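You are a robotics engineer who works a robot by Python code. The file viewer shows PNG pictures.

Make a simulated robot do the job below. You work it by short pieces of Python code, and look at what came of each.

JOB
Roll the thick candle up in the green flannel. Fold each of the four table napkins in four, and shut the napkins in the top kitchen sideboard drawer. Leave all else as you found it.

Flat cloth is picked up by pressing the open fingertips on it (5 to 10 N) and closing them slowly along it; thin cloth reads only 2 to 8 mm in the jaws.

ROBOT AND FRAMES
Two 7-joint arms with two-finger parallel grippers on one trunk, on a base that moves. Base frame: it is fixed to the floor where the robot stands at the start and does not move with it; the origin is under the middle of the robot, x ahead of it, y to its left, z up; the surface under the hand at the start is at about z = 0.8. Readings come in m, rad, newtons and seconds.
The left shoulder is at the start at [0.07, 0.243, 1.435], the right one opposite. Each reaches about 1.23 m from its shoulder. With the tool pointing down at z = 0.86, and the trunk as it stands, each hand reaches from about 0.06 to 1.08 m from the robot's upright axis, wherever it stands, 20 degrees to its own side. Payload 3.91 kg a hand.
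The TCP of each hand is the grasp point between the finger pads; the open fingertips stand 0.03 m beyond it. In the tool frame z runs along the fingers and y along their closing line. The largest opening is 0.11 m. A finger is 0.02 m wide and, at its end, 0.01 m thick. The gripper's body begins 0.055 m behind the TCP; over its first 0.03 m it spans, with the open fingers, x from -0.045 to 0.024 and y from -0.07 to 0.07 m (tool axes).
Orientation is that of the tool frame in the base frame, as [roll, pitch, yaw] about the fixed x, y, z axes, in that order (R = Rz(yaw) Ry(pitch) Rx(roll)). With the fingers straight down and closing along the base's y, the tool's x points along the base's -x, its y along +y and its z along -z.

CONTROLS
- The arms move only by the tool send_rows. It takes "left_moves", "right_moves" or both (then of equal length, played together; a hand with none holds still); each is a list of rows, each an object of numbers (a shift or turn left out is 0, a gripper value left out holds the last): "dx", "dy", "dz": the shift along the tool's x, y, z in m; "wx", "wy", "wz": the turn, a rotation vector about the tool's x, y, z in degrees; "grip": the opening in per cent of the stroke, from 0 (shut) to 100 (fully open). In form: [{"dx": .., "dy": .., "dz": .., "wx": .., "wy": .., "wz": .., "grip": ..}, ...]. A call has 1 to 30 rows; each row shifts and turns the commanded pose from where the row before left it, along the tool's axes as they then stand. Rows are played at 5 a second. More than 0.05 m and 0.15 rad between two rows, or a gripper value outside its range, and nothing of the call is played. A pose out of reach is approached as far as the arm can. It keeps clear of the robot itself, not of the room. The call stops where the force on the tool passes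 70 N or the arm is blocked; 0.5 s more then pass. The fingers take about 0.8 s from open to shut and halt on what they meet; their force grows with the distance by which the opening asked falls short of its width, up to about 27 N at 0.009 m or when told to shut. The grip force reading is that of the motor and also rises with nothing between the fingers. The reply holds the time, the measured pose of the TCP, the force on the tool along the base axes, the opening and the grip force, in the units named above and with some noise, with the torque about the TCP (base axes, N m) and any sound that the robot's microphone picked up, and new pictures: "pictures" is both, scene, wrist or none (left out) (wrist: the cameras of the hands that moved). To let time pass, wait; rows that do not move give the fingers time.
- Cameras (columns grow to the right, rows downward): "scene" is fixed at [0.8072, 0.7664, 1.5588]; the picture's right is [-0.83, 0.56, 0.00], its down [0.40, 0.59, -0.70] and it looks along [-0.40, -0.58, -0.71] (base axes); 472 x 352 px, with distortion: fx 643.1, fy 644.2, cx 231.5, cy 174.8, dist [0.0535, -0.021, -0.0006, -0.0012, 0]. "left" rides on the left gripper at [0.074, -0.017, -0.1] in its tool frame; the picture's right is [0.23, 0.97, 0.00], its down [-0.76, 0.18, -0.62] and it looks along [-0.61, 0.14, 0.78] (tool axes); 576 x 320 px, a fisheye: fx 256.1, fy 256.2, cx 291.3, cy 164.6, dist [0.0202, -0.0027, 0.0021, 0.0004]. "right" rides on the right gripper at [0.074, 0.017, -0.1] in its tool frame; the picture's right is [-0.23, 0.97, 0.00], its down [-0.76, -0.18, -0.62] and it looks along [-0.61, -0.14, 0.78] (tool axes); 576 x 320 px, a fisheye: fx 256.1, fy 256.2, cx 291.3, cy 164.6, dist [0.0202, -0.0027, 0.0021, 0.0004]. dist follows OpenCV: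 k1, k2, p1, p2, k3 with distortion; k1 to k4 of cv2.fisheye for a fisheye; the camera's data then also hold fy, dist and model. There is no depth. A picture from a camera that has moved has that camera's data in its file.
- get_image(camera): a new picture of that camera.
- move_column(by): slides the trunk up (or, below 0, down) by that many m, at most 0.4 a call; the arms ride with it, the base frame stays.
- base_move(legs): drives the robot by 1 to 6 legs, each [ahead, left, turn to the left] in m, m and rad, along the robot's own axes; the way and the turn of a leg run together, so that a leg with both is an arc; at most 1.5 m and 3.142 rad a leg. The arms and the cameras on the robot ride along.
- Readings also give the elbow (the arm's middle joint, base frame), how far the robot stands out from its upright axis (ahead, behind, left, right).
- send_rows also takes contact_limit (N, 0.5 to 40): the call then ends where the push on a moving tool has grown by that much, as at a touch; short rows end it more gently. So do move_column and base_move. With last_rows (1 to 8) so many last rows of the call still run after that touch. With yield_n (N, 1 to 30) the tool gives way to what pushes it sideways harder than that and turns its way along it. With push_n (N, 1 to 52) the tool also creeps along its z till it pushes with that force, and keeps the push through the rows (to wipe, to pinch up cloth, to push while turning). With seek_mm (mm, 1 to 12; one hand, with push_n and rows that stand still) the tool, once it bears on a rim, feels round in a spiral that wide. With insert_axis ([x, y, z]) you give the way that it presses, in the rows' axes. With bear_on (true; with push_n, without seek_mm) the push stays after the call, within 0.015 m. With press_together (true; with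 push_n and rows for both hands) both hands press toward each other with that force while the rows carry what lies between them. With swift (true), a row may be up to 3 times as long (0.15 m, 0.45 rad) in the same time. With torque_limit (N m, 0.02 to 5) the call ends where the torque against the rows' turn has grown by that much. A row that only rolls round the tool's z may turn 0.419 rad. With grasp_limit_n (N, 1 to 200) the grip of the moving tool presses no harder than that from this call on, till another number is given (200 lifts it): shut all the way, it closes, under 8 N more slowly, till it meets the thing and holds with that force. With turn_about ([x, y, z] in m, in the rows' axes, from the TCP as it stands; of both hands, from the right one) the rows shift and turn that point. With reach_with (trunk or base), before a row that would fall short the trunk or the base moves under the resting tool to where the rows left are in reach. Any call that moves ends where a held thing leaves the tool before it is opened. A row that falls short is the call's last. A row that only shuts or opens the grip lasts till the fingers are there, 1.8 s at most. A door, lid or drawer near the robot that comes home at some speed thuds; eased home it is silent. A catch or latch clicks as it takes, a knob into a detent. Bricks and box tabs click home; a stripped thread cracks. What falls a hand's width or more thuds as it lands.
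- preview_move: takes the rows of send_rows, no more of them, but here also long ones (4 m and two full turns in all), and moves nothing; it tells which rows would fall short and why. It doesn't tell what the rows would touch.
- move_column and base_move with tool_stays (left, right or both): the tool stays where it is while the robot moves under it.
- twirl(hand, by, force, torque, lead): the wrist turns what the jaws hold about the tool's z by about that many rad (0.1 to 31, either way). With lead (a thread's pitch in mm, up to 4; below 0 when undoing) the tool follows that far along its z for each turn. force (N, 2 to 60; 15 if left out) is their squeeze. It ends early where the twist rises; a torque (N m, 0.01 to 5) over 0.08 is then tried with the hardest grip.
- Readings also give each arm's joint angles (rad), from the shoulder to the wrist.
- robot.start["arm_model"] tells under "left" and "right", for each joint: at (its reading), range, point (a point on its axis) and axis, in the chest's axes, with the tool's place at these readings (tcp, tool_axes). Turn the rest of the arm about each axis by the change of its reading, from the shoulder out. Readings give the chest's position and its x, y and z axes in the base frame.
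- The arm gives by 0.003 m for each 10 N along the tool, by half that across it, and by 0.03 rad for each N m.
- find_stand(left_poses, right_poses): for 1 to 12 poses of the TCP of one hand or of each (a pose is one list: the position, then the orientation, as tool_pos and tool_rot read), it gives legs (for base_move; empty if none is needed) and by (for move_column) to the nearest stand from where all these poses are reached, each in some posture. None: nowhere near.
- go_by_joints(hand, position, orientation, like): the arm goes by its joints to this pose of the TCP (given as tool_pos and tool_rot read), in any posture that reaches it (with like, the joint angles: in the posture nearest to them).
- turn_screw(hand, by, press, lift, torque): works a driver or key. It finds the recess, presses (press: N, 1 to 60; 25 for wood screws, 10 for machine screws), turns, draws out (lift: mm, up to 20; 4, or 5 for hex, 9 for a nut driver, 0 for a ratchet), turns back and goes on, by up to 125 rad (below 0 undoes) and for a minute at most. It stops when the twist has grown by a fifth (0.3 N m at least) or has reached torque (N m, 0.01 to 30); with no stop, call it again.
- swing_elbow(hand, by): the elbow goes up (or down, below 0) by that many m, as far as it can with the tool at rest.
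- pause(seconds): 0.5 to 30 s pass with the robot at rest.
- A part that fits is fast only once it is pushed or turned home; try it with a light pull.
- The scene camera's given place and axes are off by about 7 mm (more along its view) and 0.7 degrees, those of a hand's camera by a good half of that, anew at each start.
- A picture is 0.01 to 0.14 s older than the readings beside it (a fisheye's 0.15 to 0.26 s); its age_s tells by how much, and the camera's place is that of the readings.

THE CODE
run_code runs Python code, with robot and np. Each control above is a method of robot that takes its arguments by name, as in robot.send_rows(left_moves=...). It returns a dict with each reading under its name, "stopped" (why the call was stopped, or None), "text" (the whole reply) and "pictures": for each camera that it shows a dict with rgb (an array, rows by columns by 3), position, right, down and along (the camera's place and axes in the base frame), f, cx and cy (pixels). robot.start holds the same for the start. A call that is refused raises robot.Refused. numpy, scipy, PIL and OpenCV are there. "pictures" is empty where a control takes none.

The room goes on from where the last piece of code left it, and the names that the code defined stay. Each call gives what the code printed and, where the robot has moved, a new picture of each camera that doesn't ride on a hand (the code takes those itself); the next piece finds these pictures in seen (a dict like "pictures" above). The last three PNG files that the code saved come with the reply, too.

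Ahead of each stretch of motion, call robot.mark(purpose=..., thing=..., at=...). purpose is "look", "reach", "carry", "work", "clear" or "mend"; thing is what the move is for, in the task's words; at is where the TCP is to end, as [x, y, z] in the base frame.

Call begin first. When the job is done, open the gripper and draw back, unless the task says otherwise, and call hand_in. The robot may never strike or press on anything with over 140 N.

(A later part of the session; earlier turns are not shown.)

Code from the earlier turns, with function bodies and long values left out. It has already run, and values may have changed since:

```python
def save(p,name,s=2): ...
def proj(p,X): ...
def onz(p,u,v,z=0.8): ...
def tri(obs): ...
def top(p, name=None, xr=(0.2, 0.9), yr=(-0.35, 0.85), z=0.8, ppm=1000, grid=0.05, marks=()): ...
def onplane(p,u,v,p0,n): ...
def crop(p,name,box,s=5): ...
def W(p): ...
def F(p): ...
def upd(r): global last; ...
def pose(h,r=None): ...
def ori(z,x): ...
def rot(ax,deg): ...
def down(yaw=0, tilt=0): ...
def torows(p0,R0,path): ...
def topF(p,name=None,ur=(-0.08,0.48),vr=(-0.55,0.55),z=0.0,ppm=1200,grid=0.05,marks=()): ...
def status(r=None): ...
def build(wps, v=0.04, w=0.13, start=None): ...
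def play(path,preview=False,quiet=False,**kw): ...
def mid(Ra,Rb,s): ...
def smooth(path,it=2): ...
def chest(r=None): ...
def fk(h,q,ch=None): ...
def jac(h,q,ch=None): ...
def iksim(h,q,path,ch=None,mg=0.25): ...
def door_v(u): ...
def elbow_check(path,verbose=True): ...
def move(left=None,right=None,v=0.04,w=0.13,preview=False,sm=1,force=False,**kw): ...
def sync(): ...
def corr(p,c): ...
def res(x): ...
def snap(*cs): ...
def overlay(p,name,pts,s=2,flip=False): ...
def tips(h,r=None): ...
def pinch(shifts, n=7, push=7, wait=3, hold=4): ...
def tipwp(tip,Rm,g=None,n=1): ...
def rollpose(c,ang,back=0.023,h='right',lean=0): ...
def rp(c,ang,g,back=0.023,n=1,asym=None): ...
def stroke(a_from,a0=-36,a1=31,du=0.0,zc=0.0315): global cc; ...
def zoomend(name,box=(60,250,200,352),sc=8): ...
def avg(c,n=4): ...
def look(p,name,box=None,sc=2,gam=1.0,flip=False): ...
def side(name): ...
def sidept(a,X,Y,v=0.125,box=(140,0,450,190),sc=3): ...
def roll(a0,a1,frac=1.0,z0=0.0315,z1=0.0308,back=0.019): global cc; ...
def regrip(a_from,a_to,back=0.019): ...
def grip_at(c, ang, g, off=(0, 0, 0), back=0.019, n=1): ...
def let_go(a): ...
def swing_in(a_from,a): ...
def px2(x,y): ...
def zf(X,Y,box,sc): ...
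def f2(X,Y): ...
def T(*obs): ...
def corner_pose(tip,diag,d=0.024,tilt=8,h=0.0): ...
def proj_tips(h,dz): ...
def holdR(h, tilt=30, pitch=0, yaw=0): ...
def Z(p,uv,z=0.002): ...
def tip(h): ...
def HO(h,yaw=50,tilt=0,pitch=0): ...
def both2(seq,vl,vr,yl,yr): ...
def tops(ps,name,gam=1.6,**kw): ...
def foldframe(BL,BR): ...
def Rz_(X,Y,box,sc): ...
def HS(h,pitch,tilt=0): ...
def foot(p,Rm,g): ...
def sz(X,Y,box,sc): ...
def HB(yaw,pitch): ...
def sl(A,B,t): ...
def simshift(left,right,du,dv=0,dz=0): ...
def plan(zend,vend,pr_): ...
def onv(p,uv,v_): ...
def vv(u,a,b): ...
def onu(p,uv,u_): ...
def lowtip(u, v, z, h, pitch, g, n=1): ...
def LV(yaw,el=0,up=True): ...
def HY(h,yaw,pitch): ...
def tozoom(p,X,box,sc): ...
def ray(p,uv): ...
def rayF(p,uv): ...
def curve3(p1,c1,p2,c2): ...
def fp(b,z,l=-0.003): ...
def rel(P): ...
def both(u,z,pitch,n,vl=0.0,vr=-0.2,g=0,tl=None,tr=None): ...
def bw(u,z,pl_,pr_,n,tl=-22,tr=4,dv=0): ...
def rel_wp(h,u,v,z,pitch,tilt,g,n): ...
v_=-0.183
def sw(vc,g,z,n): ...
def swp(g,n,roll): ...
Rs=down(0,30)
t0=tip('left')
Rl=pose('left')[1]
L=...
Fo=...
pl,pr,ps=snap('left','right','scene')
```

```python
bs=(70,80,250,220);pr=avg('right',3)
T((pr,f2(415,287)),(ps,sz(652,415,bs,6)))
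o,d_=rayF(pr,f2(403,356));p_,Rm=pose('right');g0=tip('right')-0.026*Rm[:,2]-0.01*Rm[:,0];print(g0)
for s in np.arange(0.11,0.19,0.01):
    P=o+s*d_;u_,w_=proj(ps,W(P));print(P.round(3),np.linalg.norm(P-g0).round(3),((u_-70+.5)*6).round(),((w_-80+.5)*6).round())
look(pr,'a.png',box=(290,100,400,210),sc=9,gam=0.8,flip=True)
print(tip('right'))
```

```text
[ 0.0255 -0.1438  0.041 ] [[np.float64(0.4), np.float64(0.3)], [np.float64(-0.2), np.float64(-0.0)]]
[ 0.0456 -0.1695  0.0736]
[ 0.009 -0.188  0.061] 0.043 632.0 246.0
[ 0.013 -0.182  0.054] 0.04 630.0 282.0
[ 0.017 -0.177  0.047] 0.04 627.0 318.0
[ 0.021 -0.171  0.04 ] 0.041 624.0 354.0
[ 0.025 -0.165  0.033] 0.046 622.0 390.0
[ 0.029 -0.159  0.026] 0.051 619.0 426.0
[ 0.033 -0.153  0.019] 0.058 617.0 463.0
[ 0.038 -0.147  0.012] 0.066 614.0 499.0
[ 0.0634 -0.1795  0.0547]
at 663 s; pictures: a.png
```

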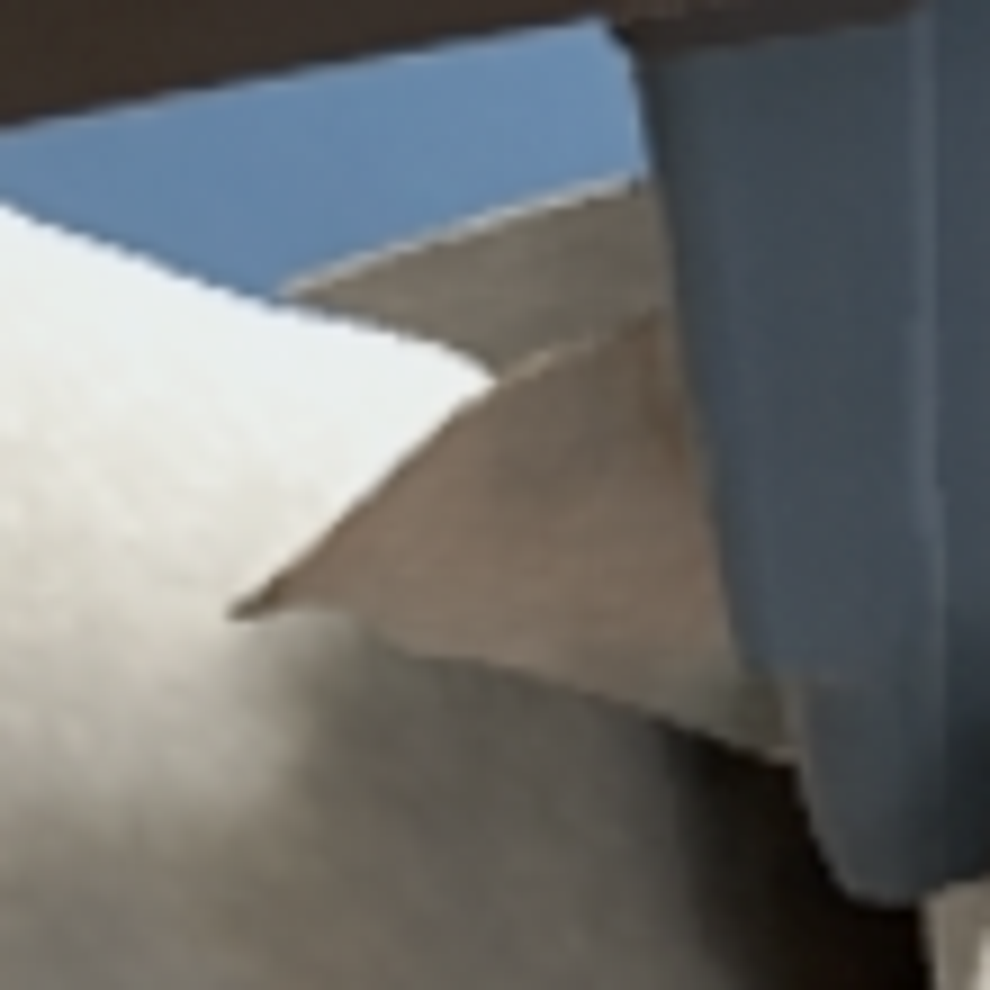

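```python
def ftip(P,Rm,g,n):
    # place the middle of the tip of the left hand's right-side (-V) finger at P
    y=Rm[:,1]*np.sign(Rm[1,1]);return tipwp(np.array(P,float)+y*(g/2+0.005),Rm,g,n)
Rf=down(-4,84)
L=[tipwp([-0.07,0.0,0.035],sl(pose('left')[1],Rf,0.55),0.08,6),ftip([-0.045,-0.165,0.043],Rf,0.10,6),ftip([0.0,-0.19,0.045],Rf,0.10,3)]
Rr=[tipwp([0.083,-0.181,0.074],HS('right',22),None,6),tipwp([0.083,-0.181,0.074],HS('right',22),None,9)]
move(left=L,right=Rr,preview=True)
```

```text
left elbow clearance 0.31 at [-0.24  0.54  0.27] end [-0.26  0.36  0.19] minz 0.18 q_end [ 0.59  0.19 -1.62  1.58 -0.9  -1.43  1.74] least margin j6 0.32
   right elbow clearance 0.20 at [-0.35 -0.57  0.32] end [-0.32 -0.56  0.33] minz 0.31 q_end [ 0.64  0.83 -1.09  1.9   0.61 -1.29 -0.58] least margin j4 0.54
19 rows: every row is in reach
at 663 s; pictures: scene
```

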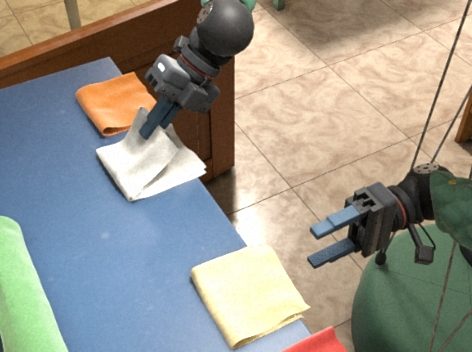

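```python
robot.mark(purpose='mend',thing='drooping corner of the white napkin',at=list(W(L[-1][0])))
move(left=L,right=Rr)
pl,pr,ps=snap('left','right','scene')
look(ps,'a.png',box=(70,80,250,220),sc=6,gam=2.0);look(pl,'b.png',sc=2,gam=1.3,flip=True);look(pr,'c.png',sc=2,gam=1.2,flip=True)
```

```text
["left joints allow a turn about the tool's z of: [5.411, -1.396]", "right joints allow a turn about the tool's z of: [4.363, -3.142]", 'stops so far: 1']
t 668.2 stopped None
left p [-0.0251 -0.1328  0.0493] z [ 0.99 -0.07 -0.1 ] x [-0.1   0.01 -0.99] gap 0.0999 gf 0.0 F [1.2 1.  0.8] elb [-0.26  0.37  0.19] q [ 0.59  0.19 -1.63  1.59 -0.9  -1.44  1.73]
right p [ 0.0717 -0.1812  0.1014] z [ 0.38 -0.   -0.93] x [ 0. -1.  0.] gap 0.0022 gf 21.4 F [0.2 1.  0.3] elb [-0.32 -0.56  0.34] q [ 0.63  0.84 -1.09  1.92  0.6  -1.29 -0.56]
at 668 s; pictures: scene, a.png, b.png, c.png
```

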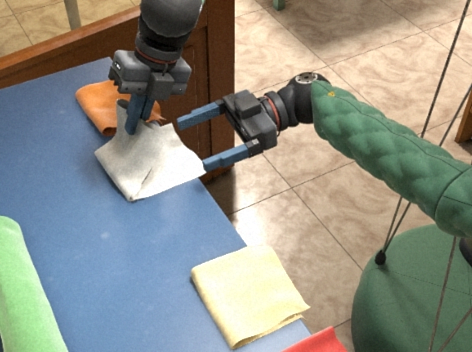

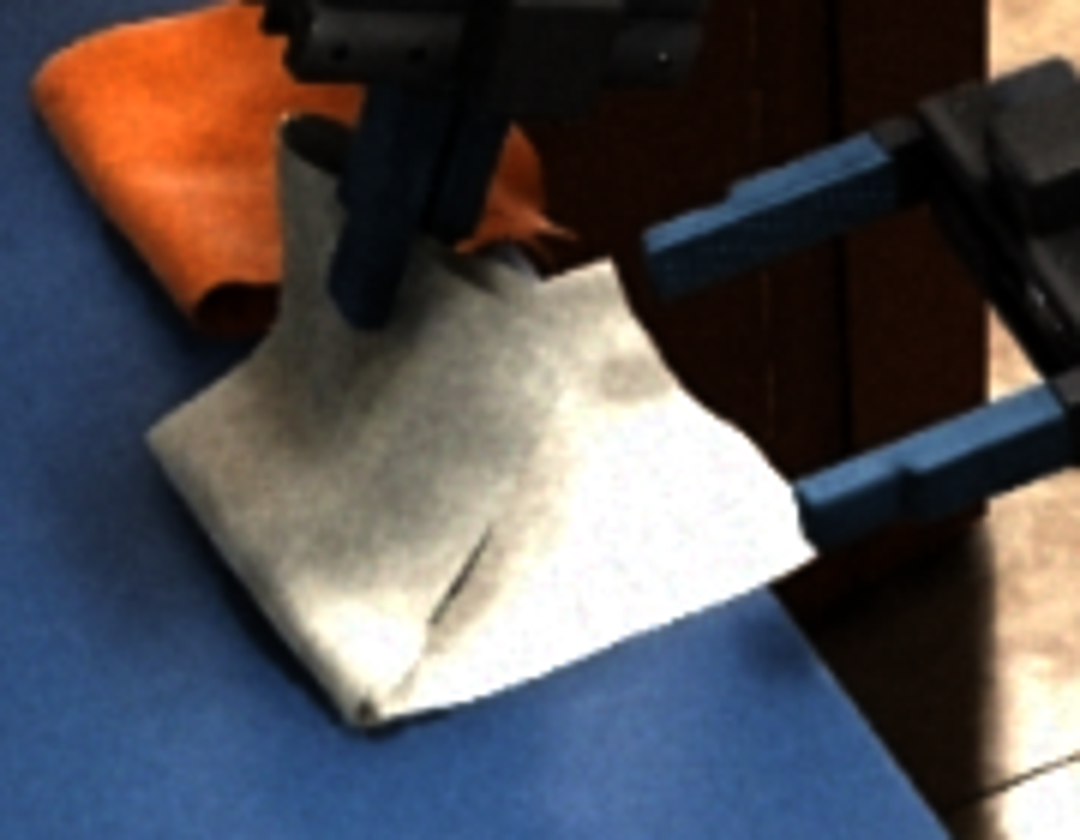

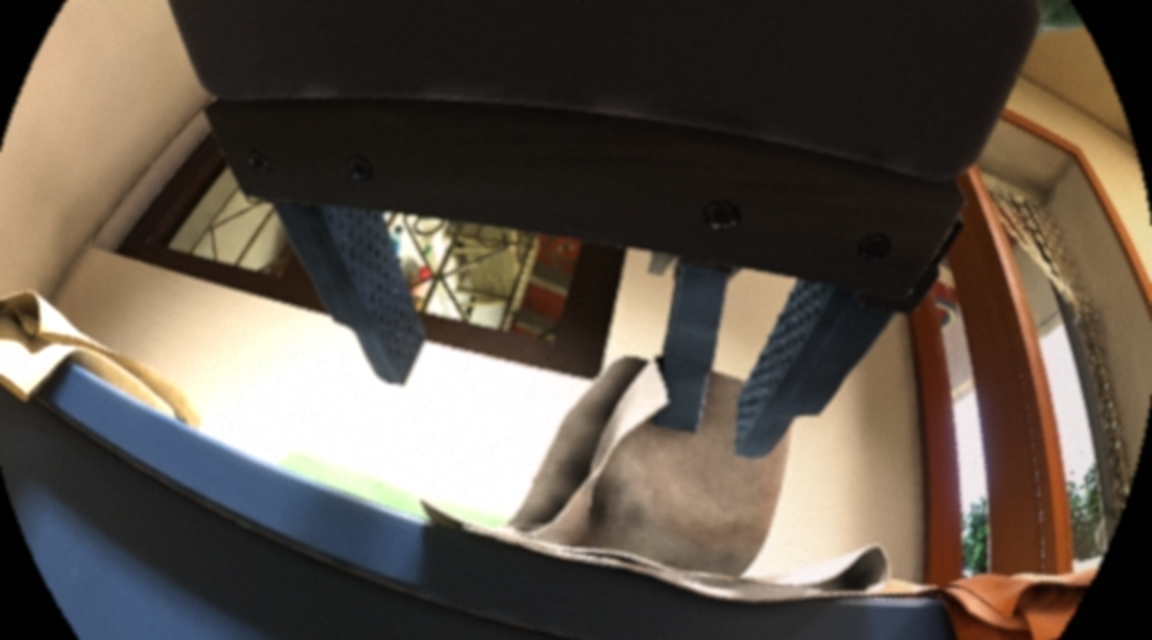

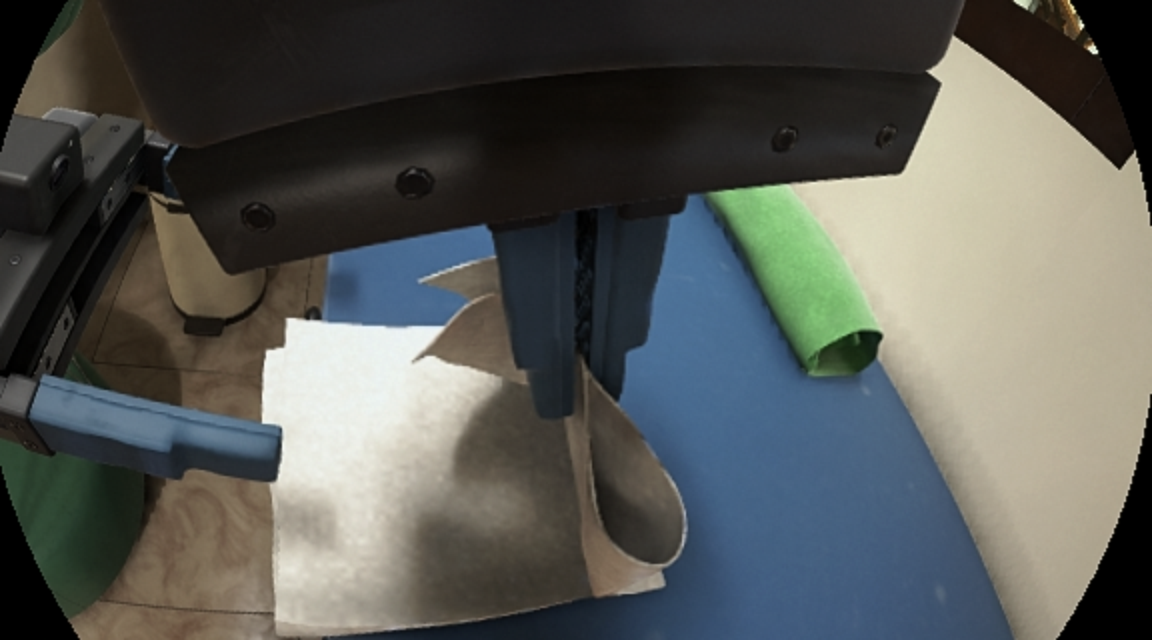

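```python
T((pl,f2(668,403)),(pr,f2(413,361)))
T((pl,f2(592,383)),(pr,f2(418,281)))
curve3(pl,[f2(*x) for x in [(650,418),(630,432),(612,450),(600,470),(580,495)]],pr,[f2(*x) for x in [(413,361),(435,356),(470,368),(500,376),(528,384),(570,398),(620,410)]])
look(pl,'b.png',box=(180,20,330,150),sc=8,gam=1.0,flip=True)
```

```text
[ 0.0422 -0.1717  0.0697] [[np.float64(1.4), np.float64(1.5)], [np.float64(-0.2), np.float64(-2.9)]]
[ 0.0446 -0.1419  0.0722] [[np.float64(0.6), np.float64(1.0)], [np.float64(-0.3), np.float64(-1.4)]]
[250.2 110.2] [([0.0579, -0.169, 0.0674], 0.1)]
[260.2 103.2] [([0.0448, -0.1606, 0.0549], 1.9), ([0.0566, -0.1617, 0.0591], 0.1)]
[269.2  94.2] [([0.0464, -0.1553, 0.0469], 2.2), ([0.0597, -0.1562, 0.0511], 0.1)]
[275.2  84.2] [([0.0678, -0.1535, 0.0441], 0.1)]
[285.2  71.8] [([0.0769, -0.1478, 0.0339], 0.1)]
at 668 s; pictures: b.png
```

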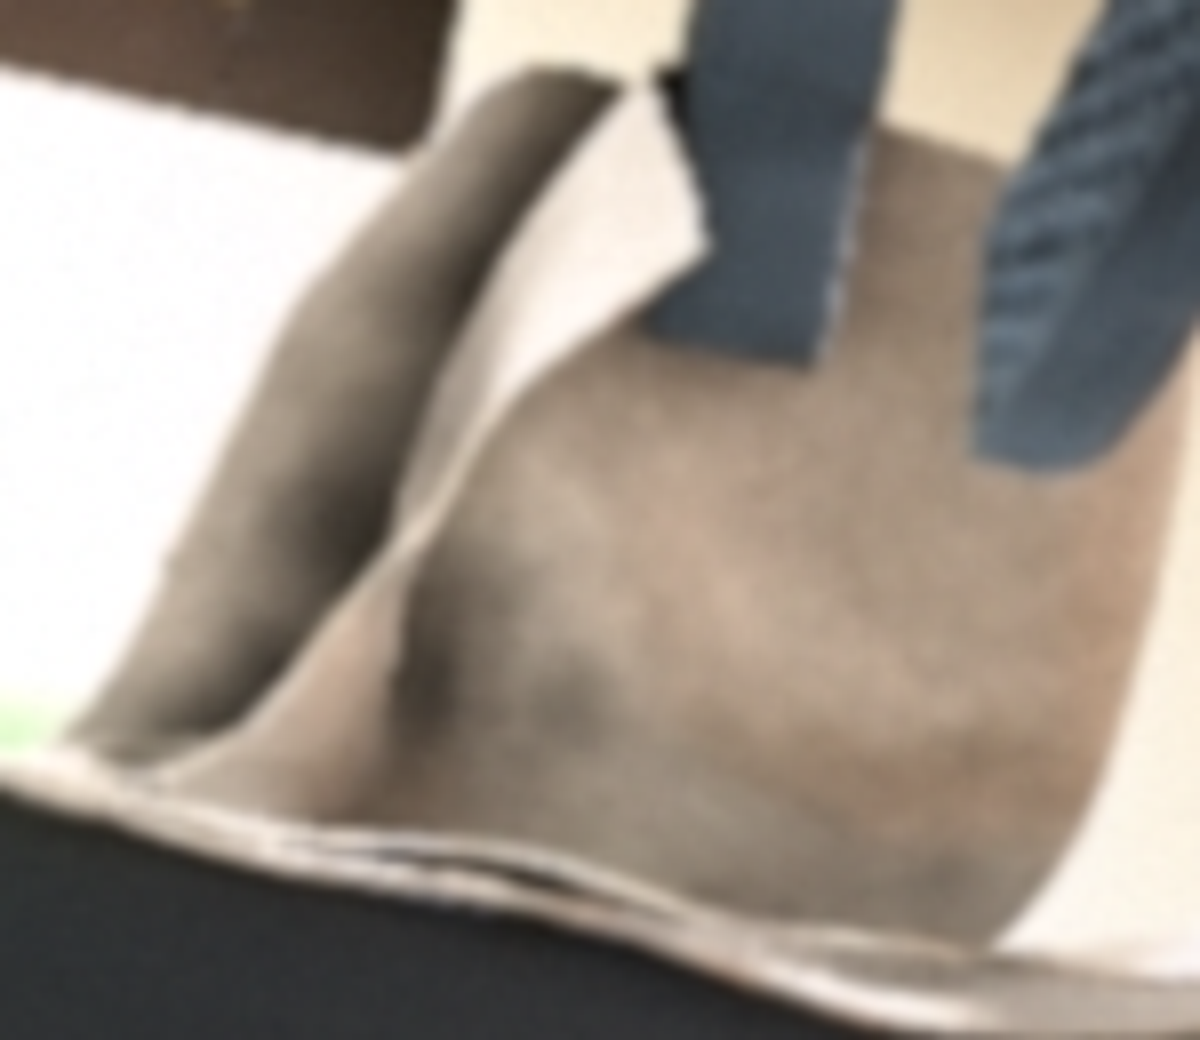

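```python
L=[ftip([0.05,-0.186,0.048],down(-4,83),0.10,3),ftip([0.08,-0.183,0.048],down(-5,82),0.10,2),ftip([0.082,-0.165,0.05],down(-13,79),0.10,3),ftip([0.084,-0.148,0.05],down(-22,76),0.10,3)]
move(left=L,preview=True,sm=0)
robot.mark(purpose='mend',thing='drooping corner of the white napkin',at=list(W(L[-1][0])))
move(left=L,sm=0)
pl,pr,ps=snap('left','right','scene')
look(ps,'a.png',box=(70,80,250,220),sc=6,gam=2.0);look(pl,'b.png',sc=2,gam=1.3,flip=True);look(pr,'c.png',sc=2,gam=1.2,flip=True)
```

```text
left elbow clearance 0.40 at [-0.2   0.45  0.26] end [-0.2   0.45  0.26] minz 0.19 q_end [ 0.77  0.35 -1.63  1.61 -0.68 -0.98  1.73] least margin j2 0.59
11 rows: every row is in reach
   ["left joints allow a turn about the tool's z of: [5.411, -2.618]", 'stops so far: 1']
t 670.9 stopped None
left p [ 0.0772 -0.085   0.0567] z [ 0.9  -0.37 -0.24] x [-0.22  0.09 -0.97] gap 0.0999 gf 0.0 F [0.9 0.5 0.7] elb [-0.2   0.45  0.26] q [ 0.76  0.35 -1.63  1.63 -0.68 -0.99  1.72]
right p [ 0.0717 -0.181   0.1014] z [ 0.38 -0.   -0.93] x [ 0. -1.  0.] gap 0.0022 gf 21.2 F [0.2 1.  0.1] elb [-0.32 -0.57  0.34] q [ 0.63  0.85 -1.09  1.93  0.6  -1.29 -0.56]
at 671 s; pictures: scene, a.png, b.png, c.png
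```

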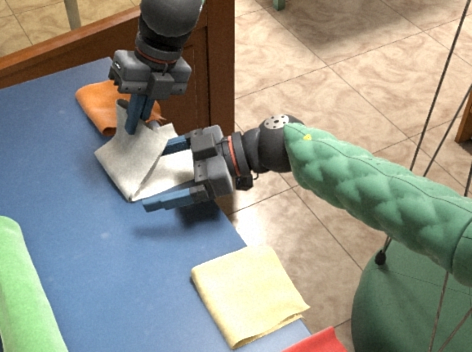

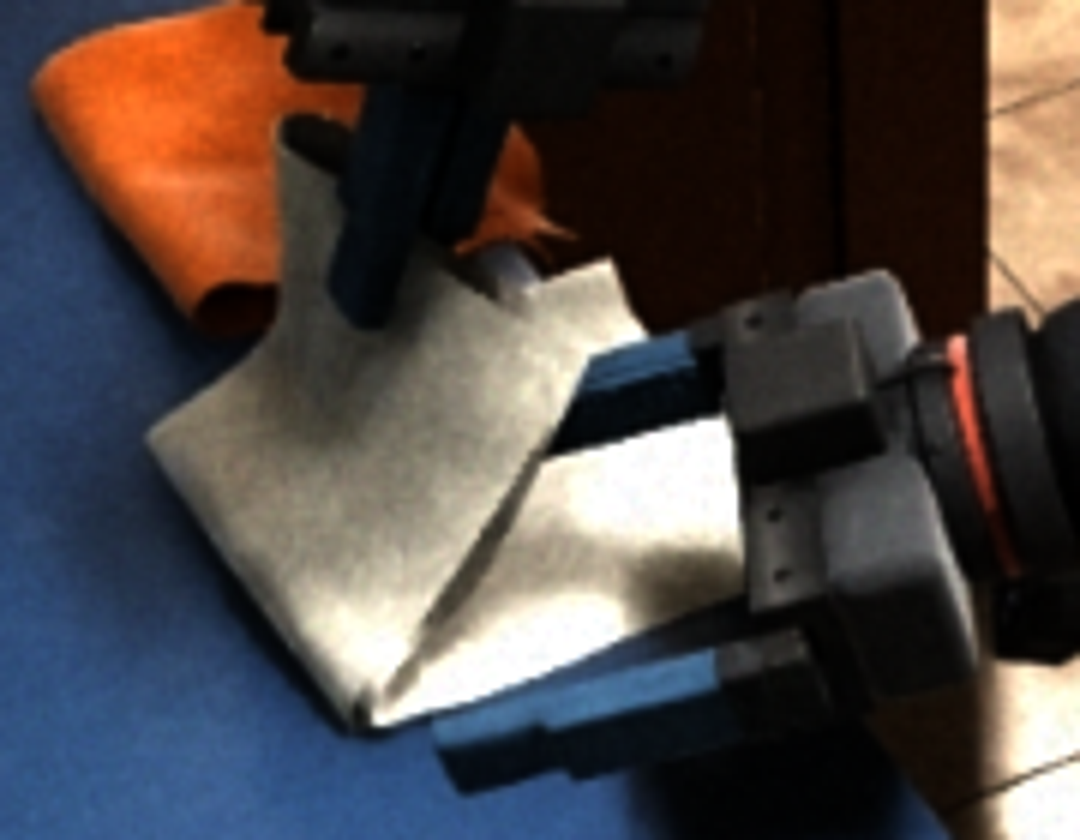

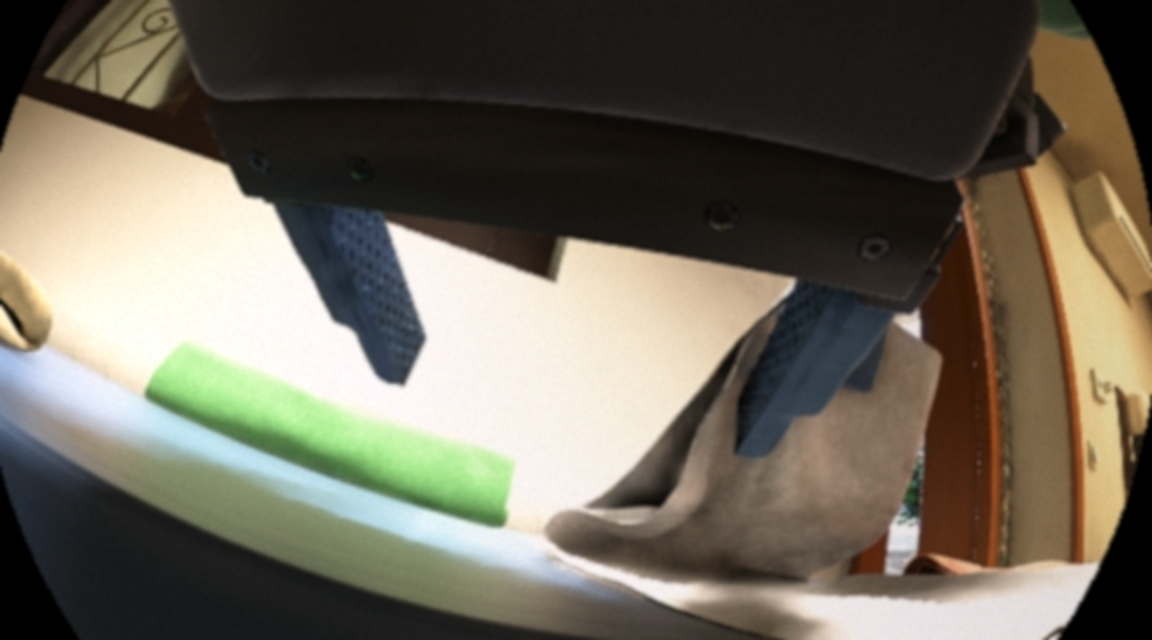

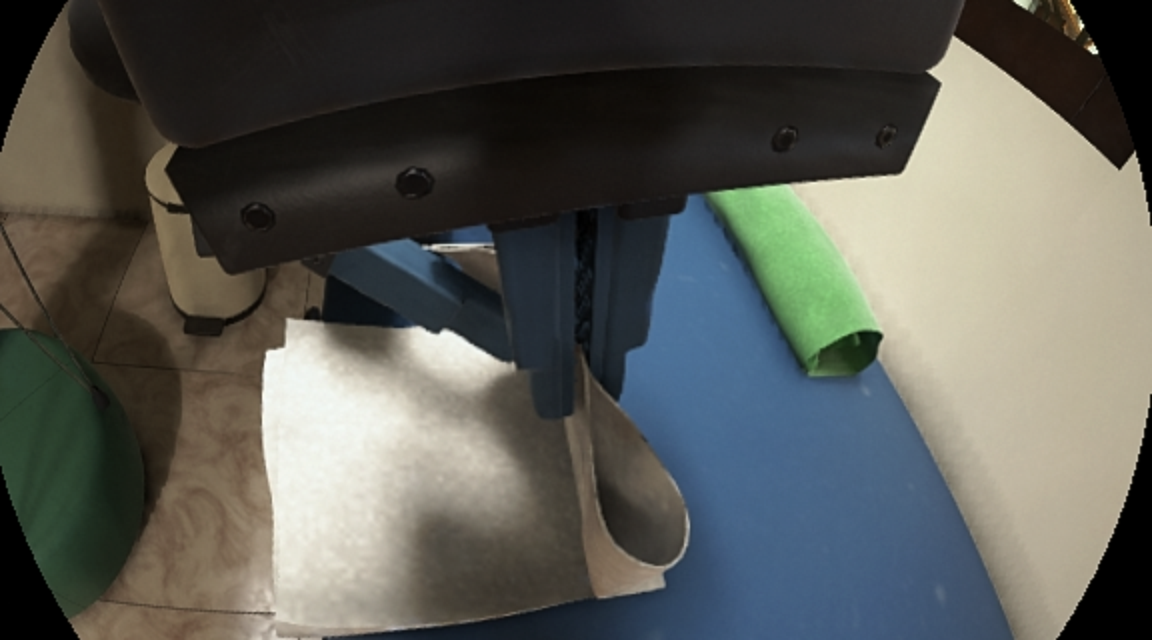

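```python
def boxpts(xr,yr,zr,s=0.01):
    g=[np.linspace(a,b,max(2,int((b-a)/s)+1)) for a,b in(xr,yr,zr)]
    return np.stack(np.meshgrid(*g,indexing='ij'),-1).reshape(-1,3)
def handpts(h,p,Rm,g,fingers=True):
    cy=-0.017 if h=='left' else 0.017
    P=[boxpts((-0.045,0.024),(-0.07,0.07),(-0.12,-0.055)),boxpts((0.03,0.094),(cy-0.02,cy+0.02),(-0.135,-0.09)),boxpts((-0.04,0.04),(-0.04,0.04),(-0.17,-0.12))]
    sp=np.random.RandomState(0).randn(300,3);P.append(0.055*sp/np.linalg.norm(sp,axis=1)[:,None]+[0,0,-0.19])
    if fingers:
        for s in(-1,1): P.append(boxpts((-0.01,0.01),sorted((s*g/2,s*(g/2+0.01))),(0.005,0.03),0.005));P.append(boxpts((-0.01,0.01),sorted((s*g/2,s*(g/2+0.016))),(-0.055,0.005),0.005))
    return p+np.vstack(P)@Rm.T
from scipy.spatial import cKDTree
Rr=[tipwp([u,vv,z],HS('right',p_,t_),None,n) for u,vv,z,p_,t_,n in [(0.063,-0.18,0.054,40,2,3),(0.041,-0.179,0.033,56,3,3),(0.027,-0.178,0.023,65,3,2)]]
L=[ftip([0.072,-0.146,0.036],down(-26,75),0.10,3),ftip([0.06,-0.143,0.024],down(-27,74),0.10,3),ftip([0.054,-0.141,0.02],down(-27,74),0.10,2)]
for a,b in zip(L,Rr):
    A_=handpts('left',a[0],a[1],0.10);B_=handpts('right',b[0],b[1],0.002)
    over=A_[A_[:,0]>-0.012]
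    print(cKDTree(A_).query(B_)[0].min().round(3),'min z over top',over[:,2].min().round(3))
move(left=L,right=Rr,preview=True)
```

```text
0.014 min z over top 0.026
0.019 min z over top 0.014
0.023 min z over top 0.01
   left elbow clearance 0.39 at [-0.21  0.46  0.26] end [-0.21  0.46  0.26] minz 0.26 q_end [ 0.76  0.37 -1.67  1.62 -0.7  -0.9   1.75] least margin j2 0.76
   right elbow clearance 0.20 at [-0.35 -0.58  0.32] end [-0.46 -0.57  0.26] minz 0.26 q_end [ 0.22  0.85 -1.02  1.95 -0.58 -0.88 -0.02] least margin j4 0.53
8 rows: every row is in reach
at 671 s; pictures: scene
```

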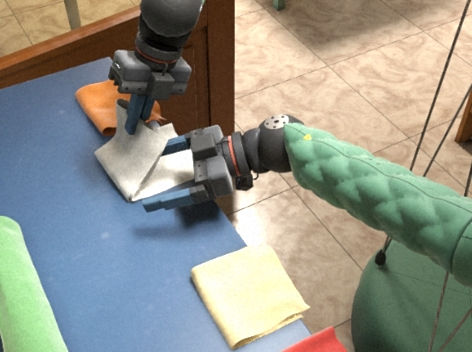

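```python
robot.mark(purpose='work',thing='white napkin, second fold',at=list(W(Rr[-1][0])))
move(left=L,right=Rr)
pl,pr,ps=snap('left','right','scene')
look(ps,'a.png',box=(70,80,250,220),sc=6,gam=2.0);look(pl,'b.png',sc=2,gam=1.3,flip=True);look(pr,'c.png',sc=2,gam=1.2,flip=True)
```

```text
["left joints allow a turn about the tool's z of: [5.411, -2.967]", "right joints allow a turn about the tool's z of: [3.84, -3.84]", 'stops so far: 1']
t 673.2 stopped None
left p [ 0.0534 -0.0805  0.0278] z [ 0.86 -0.43 -0.27] x [-0.24  0.12 -0.96] gap 0.0999 gf 0.1 F [1.  0.7 0.5] elb [-0.21  0.46  0.25] q [ 0.75  0.37 -1.66  1.62 -0.7  -0.92  1.74]
right p [-0.0008 -0.179   0.0363] z [ 0.9   0.05 -0.43] x [ 0.05 -1.   -0.02] gap 0.0022 gf 21.1 F [-0.2  1.1 -0.6] elb [-0.47 -0.57  0.27] q [ 0.21  0.86 -1.01  1.96 -0.58 -0.88 -0.03]
at 673 s; pictures: scene, a.png, b.png, c.png
```

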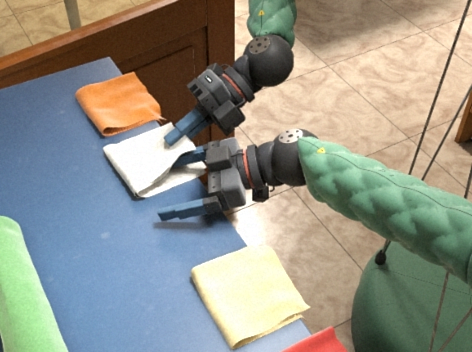

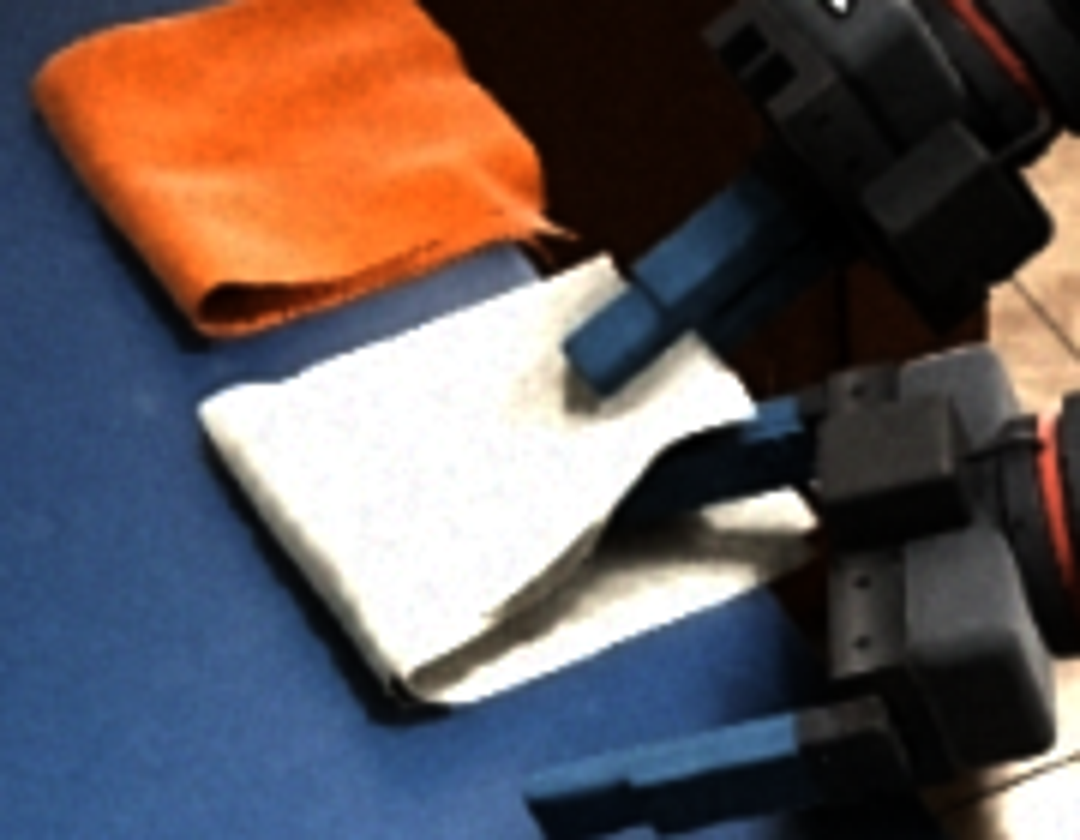

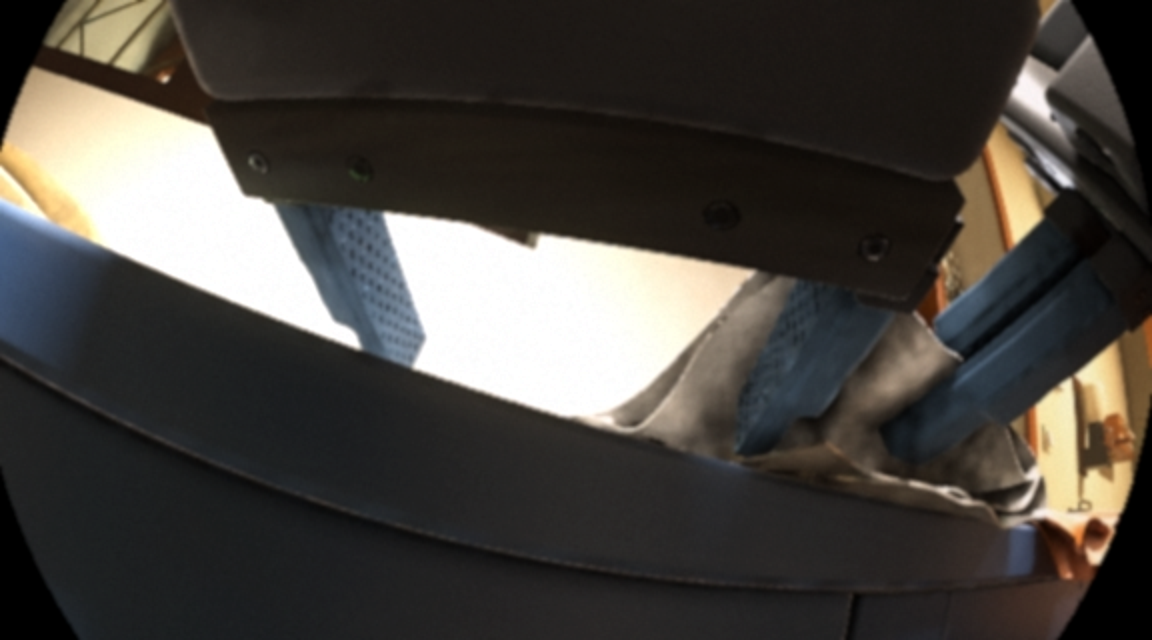

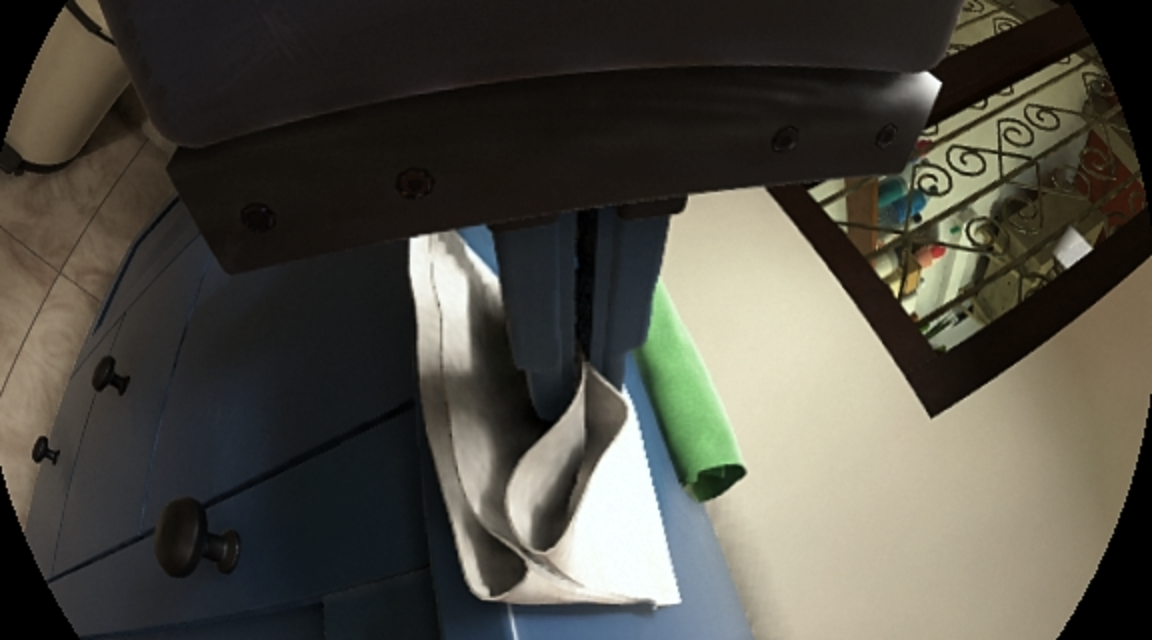

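```python
L=[ftip([0.05,-0.115,0.019],down(-25,74),0.10,3),ftip([0.045,-0.085,0.02],down(-22,75),0.09,3),ftip([0.0,-0.06,0.035],down(-15,78),0.075,3)]
Rr=[tipwp([0.023,-0.179,0.021],HS('right',67,2),None,3),tipwp([0.02,-0.18,0.02],HS('right',68,1),None,3),tipwp([0.02,-0.18,0.02],HS('right',68,1),None,3)]
robot.mark(purpose='clear',thing='white napkin',at=list(W(L[-1][0])))
move(left=L,right=Rr)
pl,pr,ps=snap('left','right','scene')
look(ps,'a.png',box=(70,80,250,220),sc=6,gam=2.5);look(pl,'b.png',sc=2,gam=1.3,flip=True);look(pr,'c.png',sc=2,gam=1.2,flip=True)
```

```text
["left joints allow a turn about the tool's z of: [5.411, -2.269]", "right joints allow a turn about the tool's z of: [4.014, -3.84]", 'stops so far: 1']
t 675.4 stopped None
left p [-0.0173 -0.0103  0.042 ] z [ 0.94 -0.26 -0.22] x [-0.21  0.05 -0.98] gap 0.075 gf 0.0 F [1.3 0.5 0.7] elb [-0.27  0.51  0.23] q [ 0.64  0.47 -1.65  1.79 -0.81 -1.18  1.75]
right p [-0.0071 -0.1807  0.0317] z [ 0.93  0.02 -0.37] x [ 0.02 -1.   -0.01] gap 0.0022 gf 20.9 F [-0.5  1.3 -0.8] elb [-0.48 -0.56  0.26] q [ 0.17  0.83 -1.    1.94 -0.7  -0.9   0.03]
at 675 s; pictures: scene, a.png, b.png, c.png
```

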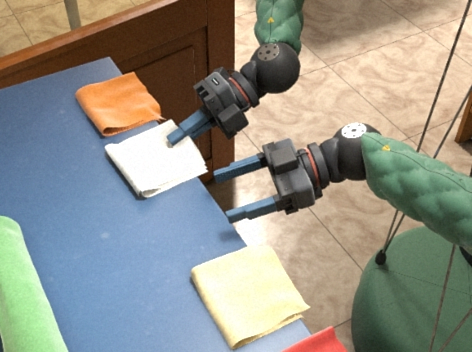

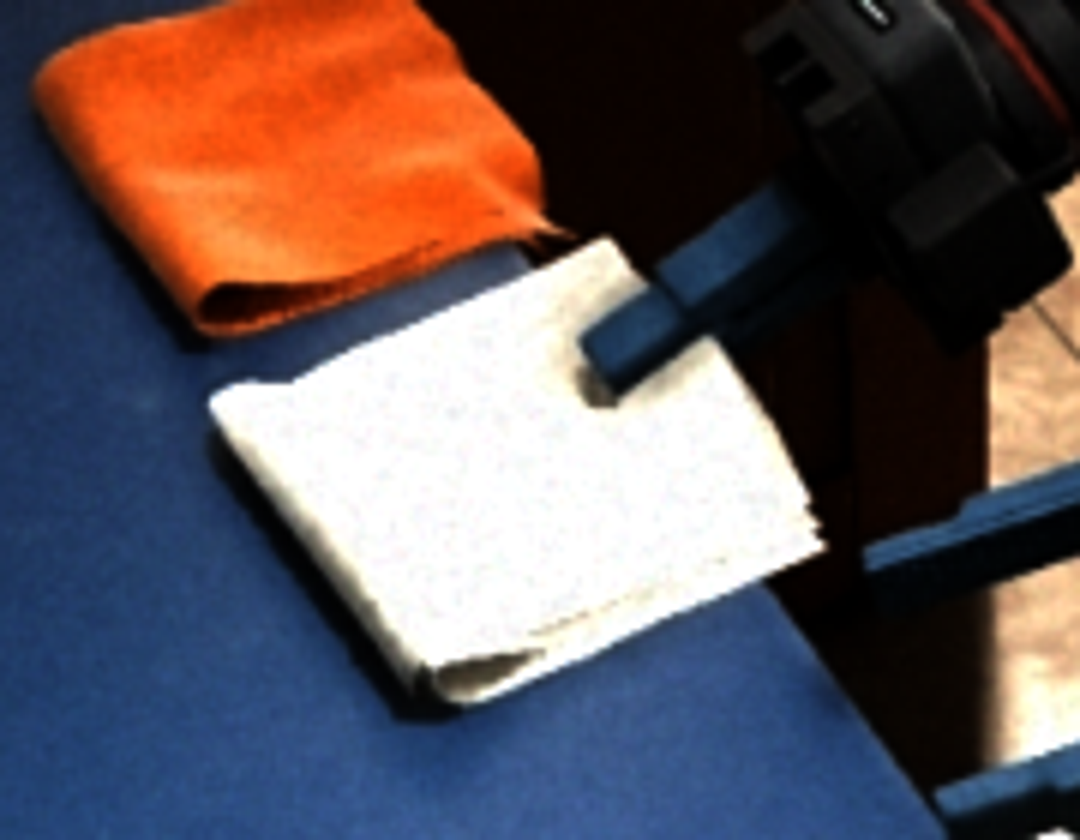

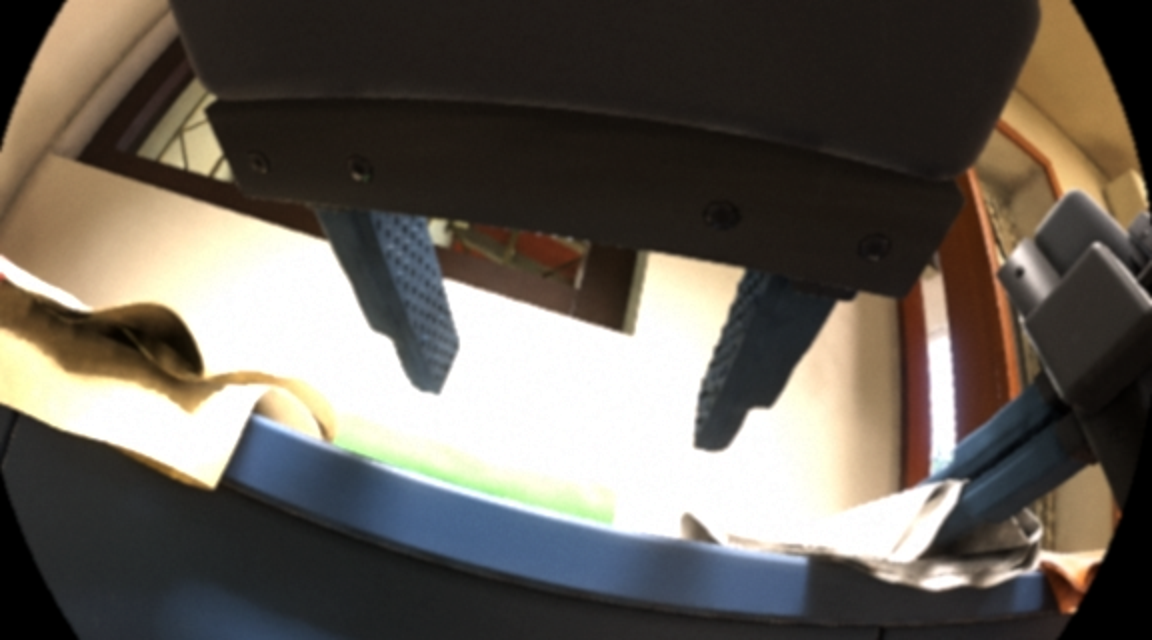

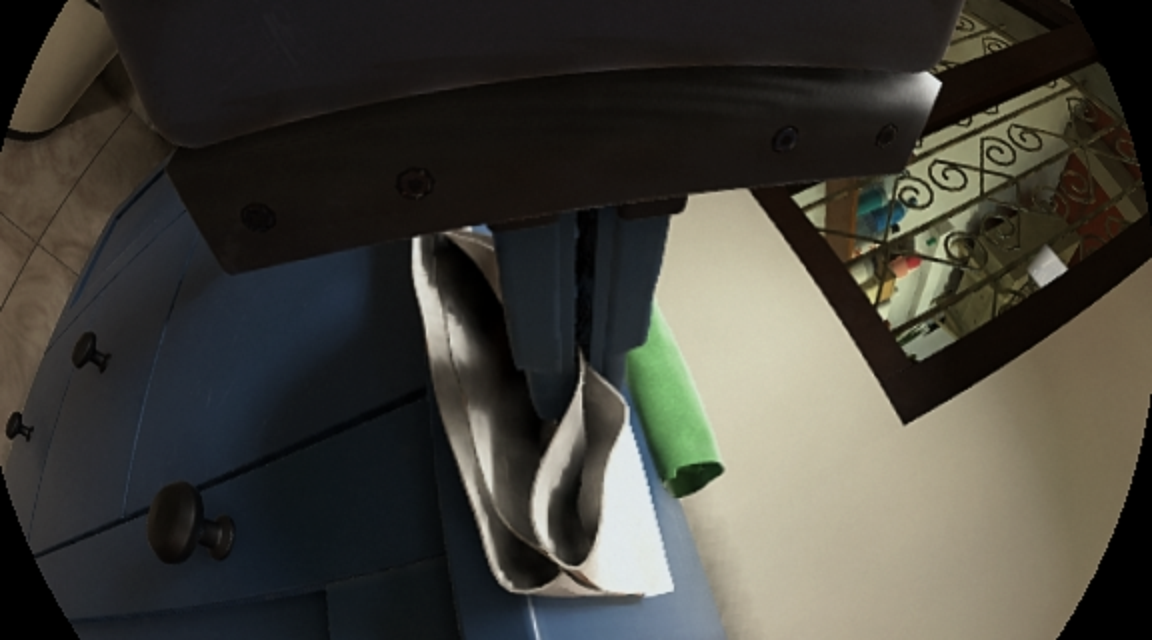

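```python
vv=-0.18
robot.mark(purpose='clear',thing='white napkin',at=list(W((-0.07,vv,0.04))))
R0_=[lowtip(0.019,vv,0.02,'right',74,0.024,4),lowtip(-0.005,vv,0.017,'right',78,0.026,3),lowtip(-0.04,vv,0.02,'right',74,0.032,2)]
Rl=pose('left')[1]
L0=[tipwp([-0.03,0.02,0.04],sl(Rl,HS('left',95),0.3),0.075,4),tipwp([-0.055,0.08,0.02],sl(Rl,HS('left',95),0.75),0.072,3),tipwp([-0.05,0.128,0.0],HS('left',97),0.07,2)]
move(left=L0,right=R0_,preview=True)
move(left=L0,right=R0_)
pl,pr,ps=avg('left',2),avg('right',2),avg('scene',2)
look(ps,'a.png',box=(70,80,350,352),sc=4,gam=2.0);look(pl,'b.png',sc=2,gam=1.3,flip=True);look(pr,'c.png',sc=2,gam=1.0,flip=True)
```

```text
left elbow clearance 0.32 at [-0.25  0.53  0.27] end [-0.25  0.53  0.27] minz 0.24 q_end [ 0.73  0.51 -2.    1.69 -1.06 -1.72  0.55] least margin j6 0.29
   right elbow clearance 0.24 at [-0.52 -0.57  0.25] end [-0.52 -0.57  0.25] minz 0.24 q_end [ 0.07  0.85 -0.99  2.   -0.9  -0.97  0.12] least margin j4 0.51
14 rows: every row is in reach
   ["left joints allow a turn about the tool's z of: [3.665, -2.618]", "right joints allow a turn about the tool's z of: [4.712, -3.491]", 'stops so far: 1']
t 678.7 stopped None
left p [-0.0795  0.1284 -0.004 ] z [ 0.99 -0.    0.13] x [-0.  1.  0.] gap 0.0691 gf 0.1 F [1.5 1.1 1.4] elb [-0.25  0.54  0.26] q [ 0.73  0.51 -2.    1.7  -1.07 -1.73  0.53]
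right p [-0.0647 -0.18    0.0434] z [ 0.96  0.   -0.27] x [ 0. -1.  0.] gap 0.0323 gf 0.0 F [-0.2  1.6 -0.6] elb [-0.52 -0.57  0.26] q [ 0.05  0.86 -0.98  2.01 -0.92 -0.96  0.13]
at 679 s; pictures: scene, a.png, b.png, c.png
```

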